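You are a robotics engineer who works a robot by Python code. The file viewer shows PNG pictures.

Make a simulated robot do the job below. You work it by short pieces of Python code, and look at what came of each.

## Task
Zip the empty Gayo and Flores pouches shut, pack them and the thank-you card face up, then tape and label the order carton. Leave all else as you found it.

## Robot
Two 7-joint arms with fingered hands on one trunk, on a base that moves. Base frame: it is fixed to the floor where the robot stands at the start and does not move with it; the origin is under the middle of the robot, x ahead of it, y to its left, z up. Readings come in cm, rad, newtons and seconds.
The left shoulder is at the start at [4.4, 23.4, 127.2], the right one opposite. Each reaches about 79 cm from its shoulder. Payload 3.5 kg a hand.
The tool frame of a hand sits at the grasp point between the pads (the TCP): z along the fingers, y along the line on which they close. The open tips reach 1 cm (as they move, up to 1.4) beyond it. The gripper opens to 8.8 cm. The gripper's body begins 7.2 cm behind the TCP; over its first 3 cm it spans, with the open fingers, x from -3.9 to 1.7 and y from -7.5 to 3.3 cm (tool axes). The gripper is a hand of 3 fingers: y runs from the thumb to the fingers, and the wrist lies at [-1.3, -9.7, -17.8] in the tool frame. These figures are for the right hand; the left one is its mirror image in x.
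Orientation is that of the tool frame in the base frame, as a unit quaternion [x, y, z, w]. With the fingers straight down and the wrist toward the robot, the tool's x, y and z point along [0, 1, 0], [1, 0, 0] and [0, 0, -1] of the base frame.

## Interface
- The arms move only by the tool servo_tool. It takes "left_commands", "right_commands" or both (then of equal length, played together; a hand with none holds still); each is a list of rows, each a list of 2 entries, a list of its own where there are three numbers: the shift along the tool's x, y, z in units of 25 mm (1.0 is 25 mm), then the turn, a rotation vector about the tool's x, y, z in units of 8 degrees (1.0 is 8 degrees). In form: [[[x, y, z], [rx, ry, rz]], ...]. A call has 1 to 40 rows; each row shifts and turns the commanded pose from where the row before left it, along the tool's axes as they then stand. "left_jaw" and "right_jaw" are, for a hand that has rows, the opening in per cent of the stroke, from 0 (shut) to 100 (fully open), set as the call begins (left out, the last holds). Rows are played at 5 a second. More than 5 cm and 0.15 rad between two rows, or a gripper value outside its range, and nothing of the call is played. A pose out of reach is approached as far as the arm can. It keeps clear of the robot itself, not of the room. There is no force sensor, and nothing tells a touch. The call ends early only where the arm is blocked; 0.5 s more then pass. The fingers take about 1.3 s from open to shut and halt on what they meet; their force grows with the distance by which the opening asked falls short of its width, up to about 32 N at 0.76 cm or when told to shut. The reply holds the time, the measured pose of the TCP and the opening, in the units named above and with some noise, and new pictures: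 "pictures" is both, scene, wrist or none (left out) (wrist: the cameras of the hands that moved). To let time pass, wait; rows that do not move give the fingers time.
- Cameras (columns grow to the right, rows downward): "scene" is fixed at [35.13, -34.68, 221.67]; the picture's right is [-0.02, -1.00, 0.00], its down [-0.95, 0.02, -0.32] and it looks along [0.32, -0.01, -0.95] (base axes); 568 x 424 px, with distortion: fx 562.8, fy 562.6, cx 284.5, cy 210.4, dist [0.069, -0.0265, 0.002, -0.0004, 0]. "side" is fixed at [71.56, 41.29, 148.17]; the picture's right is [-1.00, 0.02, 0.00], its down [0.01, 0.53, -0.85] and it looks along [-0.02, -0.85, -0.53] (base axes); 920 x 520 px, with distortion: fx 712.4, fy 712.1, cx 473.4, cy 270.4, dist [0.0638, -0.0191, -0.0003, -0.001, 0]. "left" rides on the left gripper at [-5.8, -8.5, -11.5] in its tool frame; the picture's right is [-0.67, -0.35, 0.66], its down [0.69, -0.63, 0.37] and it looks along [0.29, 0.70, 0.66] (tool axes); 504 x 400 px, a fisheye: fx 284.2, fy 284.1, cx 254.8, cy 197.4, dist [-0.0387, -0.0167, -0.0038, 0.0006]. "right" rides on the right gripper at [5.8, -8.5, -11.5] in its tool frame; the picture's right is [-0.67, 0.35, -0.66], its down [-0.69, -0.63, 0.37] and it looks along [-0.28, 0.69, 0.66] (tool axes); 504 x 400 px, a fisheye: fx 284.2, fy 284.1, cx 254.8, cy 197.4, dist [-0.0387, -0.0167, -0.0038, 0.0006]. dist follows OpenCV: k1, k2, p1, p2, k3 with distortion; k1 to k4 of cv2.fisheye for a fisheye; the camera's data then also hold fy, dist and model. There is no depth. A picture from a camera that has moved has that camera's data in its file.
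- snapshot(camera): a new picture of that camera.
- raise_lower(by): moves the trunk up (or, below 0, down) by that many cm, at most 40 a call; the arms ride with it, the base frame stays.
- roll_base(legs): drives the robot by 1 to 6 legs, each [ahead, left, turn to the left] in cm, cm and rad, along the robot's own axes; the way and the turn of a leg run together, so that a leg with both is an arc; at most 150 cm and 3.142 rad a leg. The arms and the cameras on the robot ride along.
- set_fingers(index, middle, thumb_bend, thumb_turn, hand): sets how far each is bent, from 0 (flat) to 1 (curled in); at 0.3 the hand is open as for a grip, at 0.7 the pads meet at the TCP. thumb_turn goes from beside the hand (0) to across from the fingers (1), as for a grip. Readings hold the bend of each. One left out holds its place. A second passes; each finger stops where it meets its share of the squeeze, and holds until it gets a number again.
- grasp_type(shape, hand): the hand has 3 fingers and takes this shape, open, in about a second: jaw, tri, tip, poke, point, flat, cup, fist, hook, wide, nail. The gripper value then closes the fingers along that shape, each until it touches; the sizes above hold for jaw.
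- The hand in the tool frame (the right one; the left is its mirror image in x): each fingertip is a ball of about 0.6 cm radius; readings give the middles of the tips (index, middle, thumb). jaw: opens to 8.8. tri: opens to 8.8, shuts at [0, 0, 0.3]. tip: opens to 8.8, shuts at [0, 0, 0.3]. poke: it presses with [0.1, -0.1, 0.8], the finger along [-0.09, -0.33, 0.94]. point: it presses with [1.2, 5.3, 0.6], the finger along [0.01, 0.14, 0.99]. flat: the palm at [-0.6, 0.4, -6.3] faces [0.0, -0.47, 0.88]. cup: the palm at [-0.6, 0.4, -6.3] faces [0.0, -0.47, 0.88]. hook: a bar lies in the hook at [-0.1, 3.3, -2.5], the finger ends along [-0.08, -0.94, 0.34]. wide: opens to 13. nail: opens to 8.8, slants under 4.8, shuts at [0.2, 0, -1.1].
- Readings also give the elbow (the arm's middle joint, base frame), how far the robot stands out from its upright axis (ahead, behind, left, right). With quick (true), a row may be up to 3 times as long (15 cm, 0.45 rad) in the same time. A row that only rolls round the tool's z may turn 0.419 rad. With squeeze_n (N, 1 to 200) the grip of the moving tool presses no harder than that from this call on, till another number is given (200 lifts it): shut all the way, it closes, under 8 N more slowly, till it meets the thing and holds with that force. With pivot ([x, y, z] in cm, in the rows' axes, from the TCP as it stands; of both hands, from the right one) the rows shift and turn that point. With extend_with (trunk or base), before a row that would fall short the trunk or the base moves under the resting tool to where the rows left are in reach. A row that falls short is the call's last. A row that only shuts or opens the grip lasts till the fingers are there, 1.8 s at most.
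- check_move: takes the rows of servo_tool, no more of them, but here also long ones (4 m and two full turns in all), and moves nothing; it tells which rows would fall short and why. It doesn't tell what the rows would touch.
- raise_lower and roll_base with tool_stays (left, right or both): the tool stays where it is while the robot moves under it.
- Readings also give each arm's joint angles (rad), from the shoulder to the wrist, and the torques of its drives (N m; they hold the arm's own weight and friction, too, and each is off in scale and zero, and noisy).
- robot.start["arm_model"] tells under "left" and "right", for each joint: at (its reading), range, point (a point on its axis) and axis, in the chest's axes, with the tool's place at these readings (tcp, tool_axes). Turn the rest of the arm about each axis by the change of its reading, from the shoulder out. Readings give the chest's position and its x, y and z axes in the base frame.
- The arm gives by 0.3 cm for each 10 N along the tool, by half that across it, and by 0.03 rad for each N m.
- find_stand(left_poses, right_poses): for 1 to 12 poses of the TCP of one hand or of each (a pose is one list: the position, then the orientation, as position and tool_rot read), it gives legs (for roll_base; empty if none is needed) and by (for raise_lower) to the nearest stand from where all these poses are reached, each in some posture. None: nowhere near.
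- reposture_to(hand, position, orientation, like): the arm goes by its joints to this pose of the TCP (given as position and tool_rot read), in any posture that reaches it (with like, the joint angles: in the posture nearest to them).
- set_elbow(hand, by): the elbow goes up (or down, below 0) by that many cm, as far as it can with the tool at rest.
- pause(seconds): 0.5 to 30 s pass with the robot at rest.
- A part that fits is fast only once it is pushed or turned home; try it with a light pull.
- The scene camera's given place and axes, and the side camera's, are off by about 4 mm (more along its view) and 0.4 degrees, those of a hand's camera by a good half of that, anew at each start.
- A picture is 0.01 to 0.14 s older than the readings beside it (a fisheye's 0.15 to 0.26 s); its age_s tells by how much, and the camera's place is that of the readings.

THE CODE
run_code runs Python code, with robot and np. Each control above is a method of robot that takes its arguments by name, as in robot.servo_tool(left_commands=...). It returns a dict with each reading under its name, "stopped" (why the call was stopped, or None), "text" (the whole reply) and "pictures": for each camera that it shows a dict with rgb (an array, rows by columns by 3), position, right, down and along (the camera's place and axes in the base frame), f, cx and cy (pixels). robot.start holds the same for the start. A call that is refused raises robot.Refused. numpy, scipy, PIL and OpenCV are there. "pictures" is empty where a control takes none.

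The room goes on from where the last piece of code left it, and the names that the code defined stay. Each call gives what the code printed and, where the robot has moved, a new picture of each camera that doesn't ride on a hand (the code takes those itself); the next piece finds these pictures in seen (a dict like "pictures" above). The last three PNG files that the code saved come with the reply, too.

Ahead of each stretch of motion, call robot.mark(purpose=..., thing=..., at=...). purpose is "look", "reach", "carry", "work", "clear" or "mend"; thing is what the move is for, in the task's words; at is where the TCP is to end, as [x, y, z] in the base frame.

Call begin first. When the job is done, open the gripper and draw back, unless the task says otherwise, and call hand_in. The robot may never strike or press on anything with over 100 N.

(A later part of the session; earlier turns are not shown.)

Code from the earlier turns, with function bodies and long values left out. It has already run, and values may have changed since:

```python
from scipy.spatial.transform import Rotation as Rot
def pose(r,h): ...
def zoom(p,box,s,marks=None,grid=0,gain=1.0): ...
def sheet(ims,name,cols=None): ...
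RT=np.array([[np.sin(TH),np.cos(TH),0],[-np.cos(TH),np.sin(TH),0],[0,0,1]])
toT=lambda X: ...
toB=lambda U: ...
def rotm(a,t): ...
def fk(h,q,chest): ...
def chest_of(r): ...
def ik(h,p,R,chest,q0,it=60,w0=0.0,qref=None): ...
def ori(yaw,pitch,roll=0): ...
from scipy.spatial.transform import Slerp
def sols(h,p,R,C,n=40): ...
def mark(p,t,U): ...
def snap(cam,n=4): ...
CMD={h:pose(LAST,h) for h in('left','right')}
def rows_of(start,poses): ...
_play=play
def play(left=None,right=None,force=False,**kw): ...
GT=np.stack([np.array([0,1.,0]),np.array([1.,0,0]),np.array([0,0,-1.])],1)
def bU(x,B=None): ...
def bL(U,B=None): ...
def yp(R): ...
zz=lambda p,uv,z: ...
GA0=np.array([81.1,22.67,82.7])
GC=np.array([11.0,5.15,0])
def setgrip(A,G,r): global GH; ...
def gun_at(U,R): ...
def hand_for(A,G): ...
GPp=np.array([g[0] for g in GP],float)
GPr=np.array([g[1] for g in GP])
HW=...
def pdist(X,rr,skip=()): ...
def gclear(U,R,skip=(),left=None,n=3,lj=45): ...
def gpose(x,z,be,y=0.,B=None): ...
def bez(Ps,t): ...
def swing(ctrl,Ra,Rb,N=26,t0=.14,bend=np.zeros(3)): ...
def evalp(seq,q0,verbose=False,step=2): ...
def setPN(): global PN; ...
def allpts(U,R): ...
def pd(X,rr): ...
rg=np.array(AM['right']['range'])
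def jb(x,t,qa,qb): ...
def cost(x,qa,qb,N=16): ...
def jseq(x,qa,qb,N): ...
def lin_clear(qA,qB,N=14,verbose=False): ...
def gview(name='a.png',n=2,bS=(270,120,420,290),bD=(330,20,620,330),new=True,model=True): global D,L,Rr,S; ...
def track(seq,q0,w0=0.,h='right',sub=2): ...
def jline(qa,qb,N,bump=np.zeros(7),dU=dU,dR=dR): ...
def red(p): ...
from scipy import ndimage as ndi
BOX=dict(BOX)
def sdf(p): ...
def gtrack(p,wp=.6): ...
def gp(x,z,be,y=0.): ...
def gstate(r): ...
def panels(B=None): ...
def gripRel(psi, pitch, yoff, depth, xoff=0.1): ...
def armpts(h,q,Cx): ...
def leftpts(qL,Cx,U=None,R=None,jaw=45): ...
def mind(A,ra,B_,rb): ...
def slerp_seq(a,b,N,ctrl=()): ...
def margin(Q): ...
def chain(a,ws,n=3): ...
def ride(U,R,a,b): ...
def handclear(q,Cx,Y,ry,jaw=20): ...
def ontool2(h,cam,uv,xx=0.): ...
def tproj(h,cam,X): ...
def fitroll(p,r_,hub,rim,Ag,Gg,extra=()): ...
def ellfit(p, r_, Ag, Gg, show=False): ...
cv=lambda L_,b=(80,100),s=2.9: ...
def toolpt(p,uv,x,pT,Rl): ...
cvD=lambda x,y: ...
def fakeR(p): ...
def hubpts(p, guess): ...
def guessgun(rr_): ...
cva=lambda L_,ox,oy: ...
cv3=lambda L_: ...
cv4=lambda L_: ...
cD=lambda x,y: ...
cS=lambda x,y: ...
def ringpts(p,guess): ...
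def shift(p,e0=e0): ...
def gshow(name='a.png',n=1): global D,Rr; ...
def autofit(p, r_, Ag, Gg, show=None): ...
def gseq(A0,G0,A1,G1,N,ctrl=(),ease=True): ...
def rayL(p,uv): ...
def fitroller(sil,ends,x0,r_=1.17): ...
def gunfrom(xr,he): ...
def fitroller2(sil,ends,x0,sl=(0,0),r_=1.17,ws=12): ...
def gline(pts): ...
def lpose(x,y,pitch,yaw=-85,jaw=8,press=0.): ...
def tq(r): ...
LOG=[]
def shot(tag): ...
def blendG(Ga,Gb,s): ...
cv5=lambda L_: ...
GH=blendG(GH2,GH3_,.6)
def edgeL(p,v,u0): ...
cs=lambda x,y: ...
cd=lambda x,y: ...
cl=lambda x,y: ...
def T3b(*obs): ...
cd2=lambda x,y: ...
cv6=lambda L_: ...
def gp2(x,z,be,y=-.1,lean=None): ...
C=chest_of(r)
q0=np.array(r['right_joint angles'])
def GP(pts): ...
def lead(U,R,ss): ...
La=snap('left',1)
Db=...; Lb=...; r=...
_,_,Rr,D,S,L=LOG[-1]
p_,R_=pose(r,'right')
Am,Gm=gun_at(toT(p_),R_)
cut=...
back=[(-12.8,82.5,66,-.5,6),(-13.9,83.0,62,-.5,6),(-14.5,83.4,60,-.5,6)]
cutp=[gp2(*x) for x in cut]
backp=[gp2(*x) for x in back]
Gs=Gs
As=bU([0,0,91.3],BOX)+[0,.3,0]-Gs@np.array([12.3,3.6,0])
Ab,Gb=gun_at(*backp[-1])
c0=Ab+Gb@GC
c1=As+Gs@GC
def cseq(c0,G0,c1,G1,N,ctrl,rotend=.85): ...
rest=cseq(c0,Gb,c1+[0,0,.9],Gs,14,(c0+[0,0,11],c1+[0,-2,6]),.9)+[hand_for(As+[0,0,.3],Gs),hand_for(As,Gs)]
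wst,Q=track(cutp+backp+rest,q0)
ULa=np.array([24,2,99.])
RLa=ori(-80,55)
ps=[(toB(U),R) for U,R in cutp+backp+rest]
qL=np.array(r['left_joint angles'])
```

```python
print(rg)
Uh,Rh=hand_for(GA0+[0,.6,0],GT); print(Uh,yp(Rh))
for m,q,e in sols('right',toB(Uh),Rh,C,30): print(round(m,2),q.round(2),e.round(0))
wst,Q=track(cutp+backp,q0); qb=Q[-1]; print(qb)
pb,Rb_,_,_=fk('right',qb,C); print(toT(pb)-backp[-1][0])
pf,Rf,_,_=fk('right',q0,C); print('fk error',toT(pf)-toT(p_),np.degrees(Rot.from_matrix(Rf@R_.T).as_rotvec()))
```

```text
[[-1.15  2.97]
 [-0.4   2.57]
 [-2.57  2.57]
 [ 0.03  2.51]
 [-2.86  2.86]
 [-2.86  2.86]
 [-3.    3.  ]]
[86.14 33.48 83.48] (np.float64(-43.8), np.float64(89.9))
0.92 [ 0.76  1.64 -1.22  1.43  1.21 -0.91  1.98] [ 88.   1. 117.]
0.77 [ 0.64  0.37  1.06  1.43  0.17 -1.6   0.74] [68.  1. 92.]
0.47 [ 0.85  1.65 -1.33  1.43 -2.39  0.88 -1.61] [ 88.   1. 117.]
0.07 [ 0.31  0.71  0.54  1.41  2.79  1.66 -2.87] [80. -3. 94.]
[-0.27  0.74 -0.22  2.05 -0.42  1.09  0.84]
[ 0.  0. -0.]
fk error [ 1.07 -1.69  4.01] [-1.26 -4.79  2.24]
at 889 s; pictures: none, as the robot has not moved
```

```python
from scipy.optimize import minimize
q0=np.array(r['right_joint angles']); C=chest_of(r); qL=np.array(r['left_joint angles'])
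pf,Rf,_,_=fk('right',q0,C); print('fk error',toT(pf)-toT(p_),np.degrees(Rot.from_matrix(Rf@R_.T).as_rotvec()))
wst,Q=track(cutp+backp,q0); qb=Q[-1]; print(qb)
pn=panels(); pn['wall']=(np.array([0,57.,60]),np.array([120.,0,0]),np.array([0,0,90.])); pn['label']=(np.array([81,5.,87.4]),np.array([6.7,0,0]),np.array([0,10.2,0]))
pn['dispB']=(np.array([78.4,19.2,79.85]),np.array([11.6,0,0]),np.array([0,0,7.35]))
KS=list(pn); O_=np.array([pn[k][0] for k in KS]); A_=np.array([pn[k][1] for k in KS]); B_=np.array([pn[k][2] for k in KS])
def pdv(X,rr):
    e=X[None]-O_[:,None]; s=np.clip(np.einsum('kni,ki->kn',e,A_)/(A_*A_).sum(1)[:,None],0,1); t=np.clip(np.einsum('kni,ki->kn',e,B_)/(B_*B_).sum(1)[:,None],0,1)
    return (np.linalg.norm(e-s[...,None]*A_[:,None]-t[...,None]*B_[:,None],axis=2)-rr).min(1)
LP,LR=leftpts(qL,C,jaw=8); RTm=RT; oT=toB([0,0,0])
def clr(q):
    p,R,Pj,_=fk('right',q,C); U=toT(p); Rt=RT.T@R; A,G=U+Rt@GH[0],Rt@GH[1]; e,w=toT(Pj[3]),toT(Pj[5])
    X=np.vstack([A+GPp@G.T,U+HW[:,:3]@Rt.T]); rr=np.r_[GPr,HW[:,3]]
    d=pdv(np.vstack([X,np.linspace(e,w,6)]),np.r_[rr,np.full(6,4.6)])
    ee=(oT+X@RT.T-C[0])@C[1]; ch=(np.linalg.norm(np.maximum(np.abs(ee-[0,0,-7])-[9,14.5,13],0),axis=1)-rr).min()
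    dl=(np.linalg.norm(X[:,None]-LP[None],axis=2)-rr[:,None]-LR[None]).min()
    fa=(np.linalg.norm(X[:48,None]-np.linspace(e,w,6)[None],axis=2)-GPr[:,None]-4.6).min()
    return np.r_[d,ch,dl,fa],U,R,A,G
Uab=Uh+[0,0,7.5]; qa,e,_=ik('right',toB(Uab),Rh,C,[.7,1.1,-.3,1.45,.8,-1.2,1.3]); print(qa,e)
def jpath(x,N): 
    return [bez([qb,qb+(qa-qb)/3+x[:7],qb+2*(qa-qb)/3+x[7:14],qa],t) for t in np.linspace(0,1,N+1)[1:]]
def cost(x):
    c=0; Rp=fk('right',qb,C)[1]; Up=backp[-1][0]
    for k,q in enumerate(jpath(x,12)):
        d,U,R,A,G=clr(q); need=min(3.2,1.8+.7*k); c+=3*(np.maximum(need-d,0)**2).sum()
        c+=30*Rot.from_matrix(R@Rp.T).magnitude()**2+.03*np.sum((U-Up)**2)+.004*max(U[2]-96,0)**2; Rp,Up=R,U
    return c+1.5*(x**2).sum()
s=minimize(cost,np.zeros(14),method='L-BFGS-B',options=dict(maxiter=40,eps=1e-4)); xb=s.x; print(s.fun,xb.round(2))
names=KS+['chest','left','forearm']
for q in jpath(xb,16):
    d,U,R,A,G=clr(q); i=np.argsort(d)[:2]; print(U.round(0),'a',G[:,0].round(1),'c',G[:,2].round(1),[(names[j],round(d[j],1)) for j in i],q.round(2))
```

```text
fk error [-0.19 -0.27  0.3 ] [-0.16 -0.17  0.03]
[-0.27  0.74 -0.23  2.04 -0.41  1.09  0.83]
[ 0.13  1.36  0.06  1.49  1.22 -1.52  1.73] 6.811510518742606e-08
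54.60192775309308 [-0.93  0.85  1.07  0.43  0.37 -0.54  0.12 -0.59  0.58  0.89  0.41  0.31  0.15  0.62]
[54.  6. 94.] a [-0.4 -0.4  0.8] c [-0.9  0.2 -0.4] [('wF', np.float64(-1.0)), ('wL', np.float64(-0.0))] [-0.4   0.93 -0.02  2.09 -0.24  0.84  0.91]
[58. 11. 95.] a [-0.6 -0.3  0.7] c [-0.8  0.3 -0.5] [('wF', np.float64(2.0)), ('fF', np.float64(2.1))] [-0.51  1.09  0.15  2.12 -0.09  0.61  1.  ]
[61. 15. 97.] a [-0.7 -0.2  0.7] c [-0.7  0.4 -0.6] [('wF', np.float64(5.3)), ('fF', np.float64(5.3))] [-0.59  1.22  0.3   2.14  0.06  0.41  1.1 ]
[ 62.  18. 100.] a [-0.8 -0.1  0.6] c [-0.6  0.4 -0.7] [('wF', np.float64(7.8)), ('fF', np.float64(7.8))] [-0.64  1.34  0.42  2.15  0.2   0.23  1.19]
[ 62.  21. 102.] a [-0.8  0.   0.6] c [-0.5  0.4 -0.7] [('wF', np.float64(9.5)), ('fF', np.float64(9.5))] [-0.68  1.43  0.51  2.15  0.33  0.06  1.29]
[ 63.  23. 104.] a [-0.8  0.1  0.6] c [-0.5  0.4 -0.8] [('wF', np.float64(10.9)), ('fF', np.float64(10.9))] [-0.68  1.5   0.58  2.14  0.45 -0.09  1.39]
[ 63.  25. 105.] a [-0.8  0.2  0.6] c [-0.4  0.4 -0.8] [('forearm', np.float64(11.1)), ('wF', np.float64(12.3))] [-0.67  1.55  0.63  2.12  0.56 -0.23  1.48]
[ 64.  27. 106.] a [-0.7  0.4  0.6] c [-0.4  0.5 -0.8] [('forearm', np.float64(11.1)), ('disp', np.float64(13.6))] [-0.64  1.59  0.65  2.09  0.66 -0.37  1.56]
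[ 66.  29. 107.] a [-0.7  0.5  0.6] c [-0.4  0.5 -0.8] [('forearm', np.float64(11.1)), ('disp', np.float64(14.4))] [-0.59  1.6   0.65  2.05  0.75 -0.49  1.64]
[ 68.  31. 108.] a [-0.6  0.6  0.6] c [-0.3  0.5 -0.8] [('forearm', np.float64(11.1)), ('sign', np.float64(13.6))] [-0.53  1.61  0.62  1.99  0.84 -0.62  1.7 ]
[ 71.  33. 108.] a [-0.4  0.7  0.6] c [-0.3  0.5 -0.8] [('forearm', np.float64(11.1)), ('wall', np.float64(11.9))] [-0.44  1.59  0.58  1.93  0.92 -0.75  1.75]
[ 75.  34. 107.] a [-0.3  0.8  0.5] c [-0.3  0.5 -0.8] [('wall', np.float64(8.4)), ('sign', np.float64(9.2))] [-0.35  1.57  0.51  1.86  0.99 -0.88  1.79]
[ 78.  35. 104.] a [-0.2  0.9  0.5] c [-0.2  0.4 -0.9] [('sign', np.float64(4.8)), ('wall', np.float64(5.5))] [-0.25  1.53  0.43  1.79  1.06 -1.02  1.81]
[ 82.  36. 101.] a [-0.1  0.9  0.4] c [-0.1  0.3 -0.9] [('sign', np.float64(0.2)), ('wall', np.float64(3.7))] [-0.13  1.48  0.32  1.7   1.12 -1.18  1.8 ]
[84. 35. 96.] a [-0.   1.   0.2] c [-0.1  0.2 -1. ] [('wall', np.float64(3.2)), ('sign', np.float64(4.7))] [-0.    1.42  0.2   1.6   1.17 -1.34  1.78]
[86. 33. 91.] a [0. 1. 0.] c [ 0.  0. -1.] [('disp', np.float64(3.0)), ('dispB', np.float64(3.1))] [ 0.13  1.36  0.06  1.49  1.22 -1.52  1.73]
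at 889 s; pictures: none, as the robot has not moved
```

```python
liftp=[gp2(-14.6,85.2,61,-1.0,7),gp2(-14.6,88.0,63,-2.2,11)]
wst,Q=track(cutp+backp+liftp,q0); qb=Q[-1]; print(qb)
def cost(x):
    c=0; Rp=fk('right',qb,C)[1]; Up=liftp[-1][0]
    for k,q in enumerate(jpath(x,20)):
        d,U,R,A,G=clr(q); need=np.full(len(d),min(3.0,2.0+.4*k)); need[KS.index('sign')]=4.8; need[KS.index('wall')]=3.5; c+=6*(np.maximum(need-d,0)**2).sum()
        c+=60*Rot.from_matrix(R@Rp.T).magnitude()**2+.06*np.sum((U-Up)**2)+.004*max(U[2]-97,0)**2; Rp,Up=R,U
    return c+1.5*(x**2).sum()
best=None
for sw in ([.7,1.1,-.3,1.45,.8,-1.2,1.3],[.76,1.5,-1.,1.43,1.1,-1.,1.9]):
    qa,e,_=ik('right',toB(Uab),Rh,C,sw)
    s=minimize(cost,np.zeros(14),method='L-BFGS-B',options=dict(maxiter=50,eps=1e-4)); print(qa.round(2),s.fun,s.x.round(2))
    if best is None or s.fun<best[0]: best=(s.fun,qa,s.x)
_,qa,xb=best
for q in jpath(xb,16):
    d,U,R,A,G=clr(q); i=np.argsort(d)[:2]; print(U.round(0),'a',G[:,0].round(1),'c',G[:,2].round(1),[(names[j],round(float(d[j]),1)) for j in i],q.round(2))
```

```text
[-0.32  0.86 -0.12  2.23 -0.29  0.86  1.01]
[ 0.13  1.36  0.06  1.49  1.22 -1.52  1.73] 34.067803267106434 [-0.4  -0.36  0.38  0.63  0.26  0.09  0.13 -0.8  -0.01  1.13  0.18  0.17 -0.07  0.35]
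[ 0.68  1.77 -1.    1.52  1.38 -1.05  1.88] 99.91605498423378 [-1.75  0.05 -0.21 -0.3  -0.73  1.4  -0.27 -0.62  0.5   0.46 -1.08  1.15 -0.38 -0.3 ]
[ 50.   3. 102.] a [-0.2 -0.3  0.9] c [-1.   0.1 -0.2] [('fF', 2.2), ('fB', 2.4)] [-0.37  0.83 -0.03  2.29 -0.15  0.72  1.08]
[ 52.   6. 103.] a [-0.2 -0.2  1. ] c [-1.   0.2 -0.2] [('fF', 2.6), ('wL', 2.9)] [-0.42  0.82  0.06  2.33 -0.02  0.58  1.15]
[ 54.   8. 103.] a [-0.2 -0.1  1. ] c [-1.   0.2 -0.2] [('fF', 3.0), ('fL', 3.3)] [-0.46  0.82  0.15  2.34  0.1   0.44  1.22]
[ 57.  11. 103.] a [-0.3  0.   1. ] c [-0.9  0.3 -0.3] [('fF', 3.1), ('wF', 3.1)] [-0.49  0.83  0.25  2.34  0.22  0.29  1.29]
[ 60.  14. 102.] a [-0.3  0.2  0.9] c [-0.9  0.4 -0.3] [('wF', 3.6), ('fF', 3.6)] [-0.52  0.85  0.33  2.31  0.33  0.14  1.36]
[ 64.  18. 102.] a [-0.3  0.3  0.9] c [-0.8  0.4 -0.4] [('wF', 5.7), ('fF', 5.7)] [-0.54  0.89  0.41  2.28  0.43 -0.01  1.43]
[ 67.  20. 101.] a [-0.3  0.4  0.8] c [-0.7  0.5 -0.5] [('wF', 8.6), ('fF', 8.6)] [-0.55  0.92  0.48  2.22  0.53 -0.17  1.49]
[ 71.  23. 100.] a [-0.3  0.6  0.8] c [-0.6  0.5 -0.6] [('disp', 8.6), ('dispL', 8.6)] [-0.55  0.97  0.54  2.16  0.62 -0.32  1.55]
[75. 25. 99.] a [-0.2  0.7  0.7] c [-0.5  0.5 -0.7] [('disp', 6.5), ('dispL', 6.5)] [-0.53  1.02  0.57  2.09  0.71 -0.48  1.6 ]
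[78. 28. 98.] a [-0.2  0.7  0.6] c [-0.5  0.5 -0.7] [('disp', 4.3), ('dispL', 4.4)] [-0.5   1.07  0.59  2.01  0.79 -0.64  1.65]
[81. 29. 97.] a [-0.1  0.8  0.6] c [-0.4  0.5 -0.8] [('disp', 3.1), ('dispL', 3.1)] [-0.45  1.12  0.58  1.93  0.87 -0.79  1.69]
[84. 31. 96.] a [-0.1  0.9  0.5] c [-0.3  0.4 -0.8] [('disp', 3.0), ('dispB', 3.1)] [-0.38  1.18  0.55  1.84  0.95 -0.94  1.72]
[85. 32. 95.] a [-0.   0.9  0.4] c [-0.2  0.4 -0.9] [('disp', 3.3), ('dispB', 3.4)] [-0.29  1.23  0.48  1.75  1.02 -1.09  1.74]
[86. 33. 94.] a [0.  1.  0.3] c [-0.2  0.3 -1. ] [('disp', 3.4), ('dispB', 3.4)] [-0.17  1.28  0.38  1.66  1.09 -1.24  1.75]
[86. 33. 92.] a [0.  1.  0.1] c [-0.1  0.1 -1. ] [('disp', 3.3), ('dispB', 3.3)] [-0.04  1.32  0.24  1.57  1.15 -1.38  1.75]
[86. 33. 91.] a [0. 1. 0.] c [ 0.  0. -1.] [('disp', 3.0), ('dispB', 3.1)] [ 0.13  1.36  0.06  1.49  1.22 -1.52  1.73]
at 889 s; pictures: none, as the robot has not moved
```

```python
def homerows(xb,qb,qa,wmax=.138,vmax=4.3):
    ts=np.linspace(0,1,201); Qs=[bez([qb,qb+(qa-qb)/3+xb[:7],qb+2*(qa-qb)/3+xb[7:14],qa],t) for t in ts]; F_=[fk('right',q,C)[:2] for q in Qs]
    dt=[0]+[max(np.linalg.norm(b[0]-a[0])/vmax,Rot.from_matrix(a[1].T@b[1]).magnitude()/wmax,np.abs(q2-q1).max()/.17) for a,b,q1,q2 in zip(F_[:-1],F_[1:],Qs[:-1],Qs[1:])]
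    T=np.cumsum(dt); N=int(np.ceil(T[-1])); o=[]
    for k in range(1,N+1):
        t=np.interp(T[-1]*k/N,T,ts); p,R,_,_=fk('right',bez([qb,qb+(qa-qb)/3+xb[:7],qb+2*(qa-qb)/3+xb[7:14],qa],t),C); o.append((toT(p),R))
    return o
hr=homerows(xb,qb,qa); print(len(hr))
down=[(Uh+[0,0,5],Rh),(Uh+[0,0,2.6],Rh),(Uh+[0,0,1.2],Rh),(Uh+[0,0,.5],Rh)]
def swivel(q,ang):
    p,R,Pj,A=fk('right',q,C); q=q.copy()
    for _ in range(5):
        p1,R1,Pj,A=fk('right',q,C); J=np.vstack([np.cross(A,p1-Pj).T/20,A.T]); n=np.linalg.svd(J)[2][-1]; n*=np.sign(n[2]); q,_,_=ik('right',p,R,C,q+n*ang/5)
    return q
qs=track(cutp+backp,q0)[1][-1]
for ang in (-.25,-.12,0,.12,.25):
    wst,Q=track(liftp+hr+down,swivel(qs,ang)); print(ang,round(wst,2),Q[-1].round(2),'max step',np.abs(np.diff(Q,axis=0)).max(0).round(2))
wst,Q=track(liftp+hr+down,qs); print(Q.round(2))
```

```text
18
-0.25 0.0 [ 0.16  1.32 -0.15  1.41  1.09 -1.31  1.75] max step [0.18 0.09 0.18 0.12 0.13 0.15 0.1 ]
-0.12 0.0 [ 0.19  1.38 -0.25  1.41  1.12 -1.26  1.79] max step [0.21 0.11 0.22 0.12 0.12 0.17 0.11]
0 0.0 [ 0.21  1.43 -0.33  1.42  1.14 -1.21  1.82] max step [0.3  0.14 0.29 0.12 0.13 0.22 0.12]
0.12 0.0 [ 0.23  1.45 -0.37  1.42  1.15 -1.19  1.83] max step [0.45 0.21 0.29 0.12 0.15 0.28 0.17]
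0.25 9.47 [-1.12  2.54  0.09  1.3   1.5  -0.24  2.16] max step [0.13 0.23 0.13 0.12 0.26 0.16 0.18]
[[-0.27  0.74 -0.23  2.04 -0.41  1.09  0.83]
 [-0.29  0.78 -0.19  2.11 -0.37  1.02  0.89]
 [-0.32  0.86 -0.12  2.23 -0.29  0.86  1.01]
 [-0.37  0.83 -0.04  2.29 -0.18  0.74  1.08]
 [-0.41  0.81  0.05  2.32 -0.07  0.61  1.15]
 [-0.44  0.81  0.13  2.34  0.03  0.48  1.23]
 [-0.47  0.81  0.21  2.34  0.12  0.35  1.3 ]
 [-0.5   0.83  0.29  2.33  0.21  0.23  1.38]
 [-0.52  0.85  0.35  2.31  0.28  0.1   1.45]
 [-0.54  0.89  0.42  2.27  0.35 -0.02  1.52]
 [-0.56  0.93  0.47  2.23  0.42 -0.14  1.59]
 [-0.57  0.98  0.52  2.18  0.49 -0.26  1.65]
 [-0.57  1.04  0.55  2.12  0.56 -0.38  1.72]
 [-0.58  1.11  0.57  2.05  0.63 -0.5   1.78]
 [-0.57  1.19  0.57  1.98  0.71 -0.61  1.84]
 [-0.56  1.29  0.55  1.89  0.8  -0.71  1.89]
 [-0.54  1.4   0.49  1.8   0.9  -0.8   1.94]
 [-0.48  1.52  0.37  1.71  1.02 -0.88  1.96]
 [-0.34  1.66  0.15  1.62  1.15 -0.92  1.97]
 [-0.04  1.67 -0.13  1.56  1.27 -1.06  1.9 ]
 [ 0.18  1.59 -0.26  1.5   1.32 -1.28  1.82]
 [ 0.19  1.53 -0.29  1.47  1.26 -1.26  1.82]
 [ 0.2   1.48 -0.31  1.45  1.19 -1.24  1.82]
 [ 0.21  1.45 -0.33  1.43  1.16 -1.22  1.82]
 [ 0.21  1.43 -0.33  1.42  1.14 -1.21  1.82]]
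at 889 s; pictures: none, as the robot has not moved
```

```python
tb=lambda L_:[(toB(U),R) for U,R in L_]
mark('work','tape (cut it at the near wall)',cutp[-1][0])
r=play(right=tb(cutp),force=True,quiet=True); gstate(r); print(r['right_fingertips'],r['stopped'])
La=snap('left',1)
mark('clear','tape gun',backp[-1][0])
r=play(right=tb(backp),force=True,quiet=True); gstate(r); print(r['right_fingertips'],r['time_s'])
shot('cut'); _,_,Rr,D,S,L=LOG[-1]
sheet([zoom(x,(300,110,470,290),5,grid=10,gain=2.0) for x in (La,L)]+[zoom(D,(465,305,545,390),10,grid=10,gain=2.0),zoom(S,(260,220,360,310),8.5,grid=10,gain=1.3)],'a.png',2)
```

```text
roller (rigid grip) local [-12.62  -0.67  82.38] commanded [-12.25  -0.5   82.3 ] torque Nm (u,v,z) [-0.58 -0.05 -0.19] tq [2.47, 5.57, 4.69, 2.89, 0.66, -0.61, -0.36]
[[1.01, 7.06, -1.32], [-0.95, 6.56, -0.59], [0.4, -4.35, 0.02]] None
  roller (rigid grip) local [-14.54  -0.58  83.42] commanded [-14.5  -0.5  83.4] torque Nm (u,v,z) [-0.09 -0.07 -0.15] tq [1.17, 4.97, 3.17, 5.48, 0.87, 1.02, 0.2]
[[1.22, 7.03, -1.22], [-0.79, 6.71, -0.59], [-0.19, -4.33, 0.06]] 892.4
at 893 s; pictures: scene, side, a.png
```

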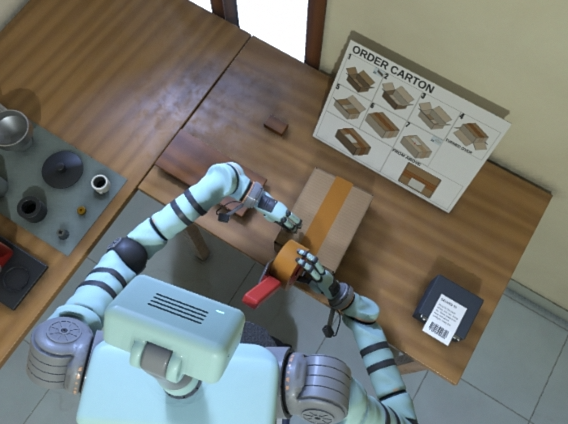

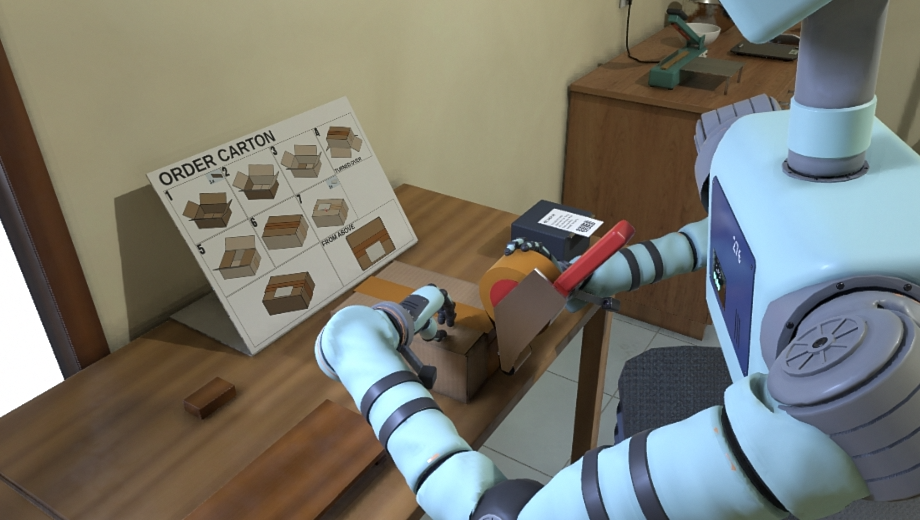

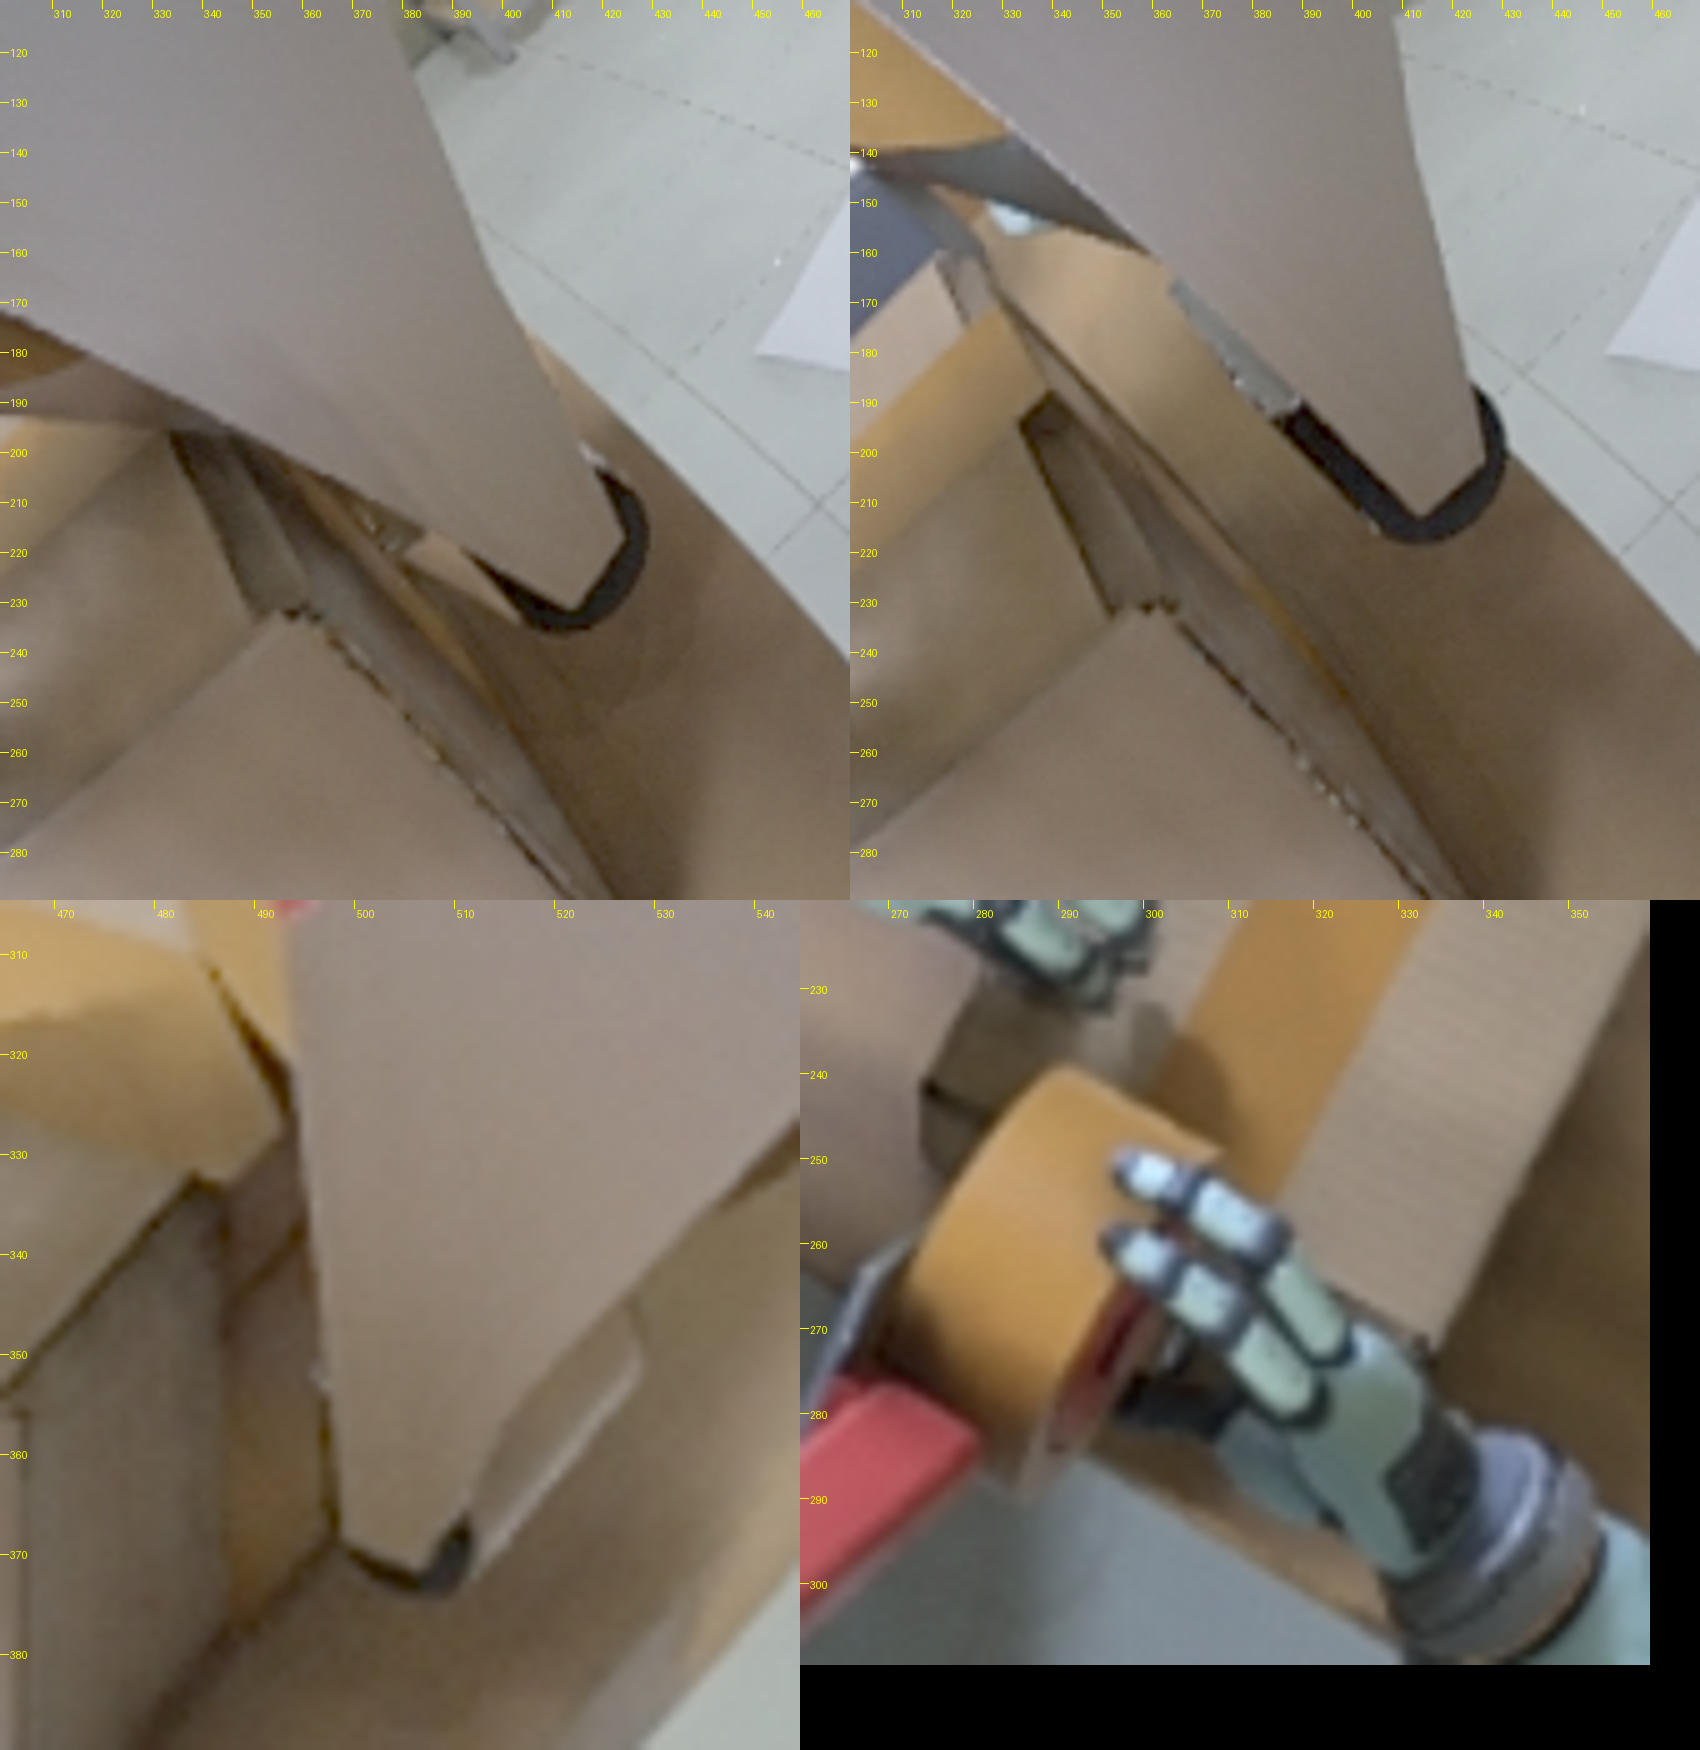

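```python
q0=np.array(r['right_joint angles']); C=chest_of(r)
cands=[]
for ang in (0,-.12,.1):
    qb_=track(liftp,swivel(q0,ang) if ang else q0)[1][-1]; cands.append(tb(liftp+homerows(xb,qb_,qa)+down[:3]+[(Uh+[0,0,.7],Rh),(Uh+[0,0,.4],Rh)]))
print(track([(toT(p),R) for p,R in cands[0]],q0)[0],[len(c) for c in cands])
for ps in cands:
    t=_play(right=ps,check=True); print(t[:300])
    if 'every row' in t:
        mark('carry','tape gun',Uh+[0,0,.4]); r=play(right=ps,force=True); print(r['right_fingertips']); break
shot('home'); _,_,Rr,D,S,L=LOG[-1]
gview('d.png',new=False,bS=(400,160,568,330),bD=(360,100,620,300))
```

```text
6.376366324793529e-06 [25, 25, 26]
every row is in reach
right fingertips at the last pose, as now bent (base frame): [[72.4, -94.3, 85.0], [70.4, -94.4, 84.2], [69.1, -83.4, 83.6]]
t 901.2 stopped: None
  right tcp [86.15 33.34 83.58] z [-0.07  0.07 -1.  ] y [ 0.7   0.72 -0.01] w 0.03 bend [0.75, 0.75, 0.75, 1.0] 
     q [ 0.2   1.43 -0.34  1.43  1.14 -1.22  1.84] elb [ 90.  -2. 110.]
   off right [ 0.01 -0.14 -0.3 ] [-0.37  0.13 -0.25]
[[0.45, -0.52, -0.18], [-0.92, -0.61, -0.18], [-0.17, 1.51, -0.66]]
at 902 s; pictures: scene, side, d.png
```

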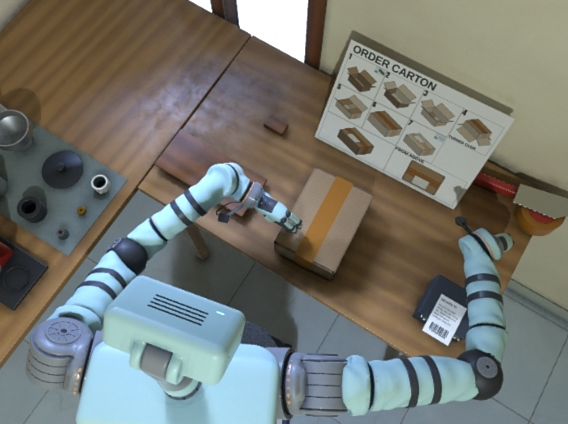

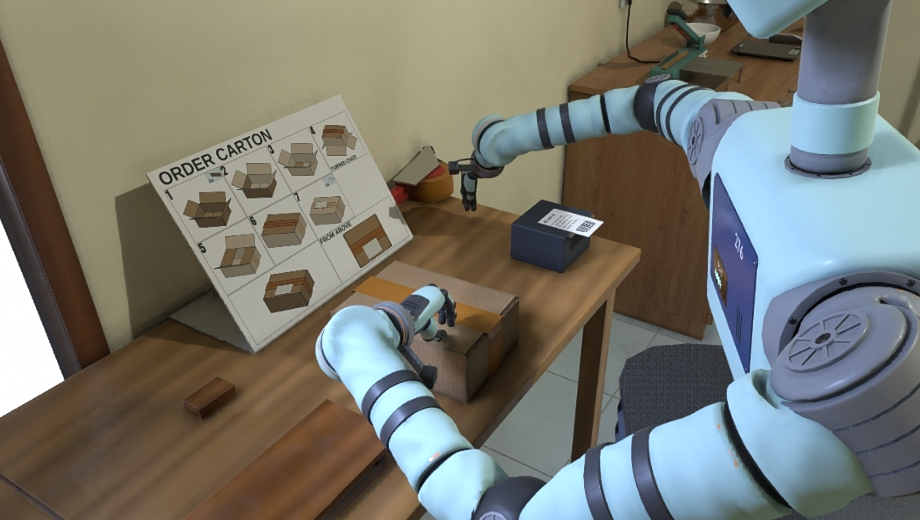

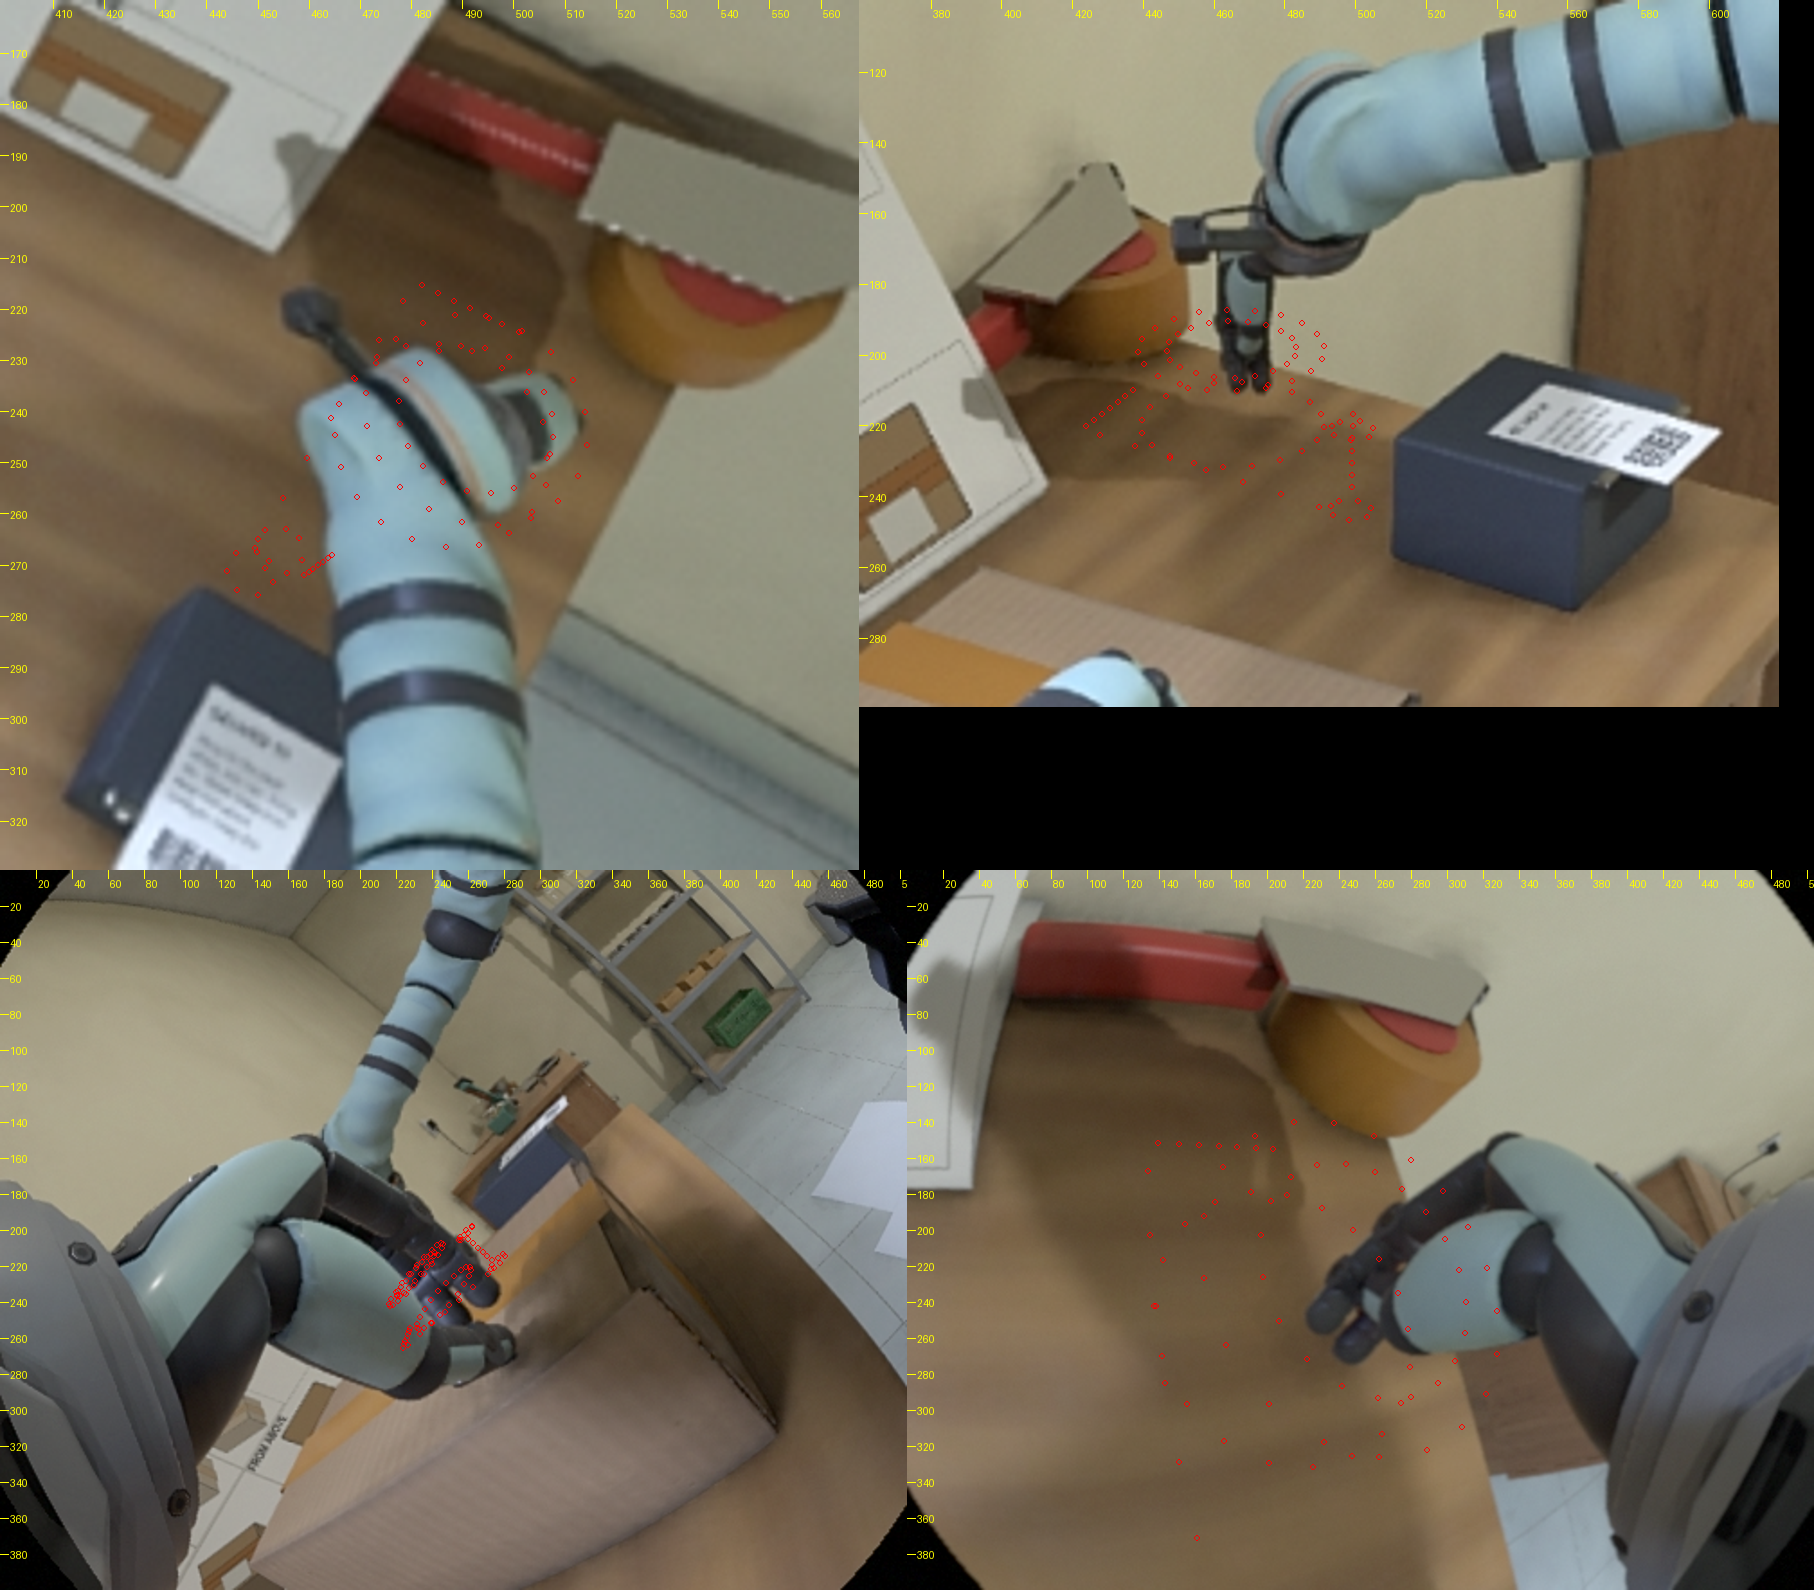

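```python
S0,Rr0=S,Rr
S,D,Rr=snap('scene',4),snap('side',4),snap('right',3)
print(np.abs(ndi.gaussian_filter(S['rgb'].astype(float).mean(2),1)-ndi.gaussian_filter(S0['rgb'].astype(float).mean(2),1))[170:240,470:568].max())
sheet([zoom(S,(440,130,568,280),6.5,grid=10,gain=1.3),zoom(D,(370,130,490,240),8,grid=10,gain=1.4),zoom(Rr,(20,0,360,200),4.5,grid=20,gain=1.4)],'a.png',2)
print('table right edge',zz(S,(531,235),79.85),zz(S,(459,384),79.85),zz(Rr,(268,150),79.85),zz(Rr,(338,398),79.85),'back edge',zz(S,(508,170),79.85))
```

```text
5.275183177831565
table right edge [94.82 43.2  79.85] [95.2   0.06 79.85] [94.62 43.46 79.85] [94.25 19.4  79.85] back edge [82.22 56.83 79.85]
at 904 s; pictures: a.png
```

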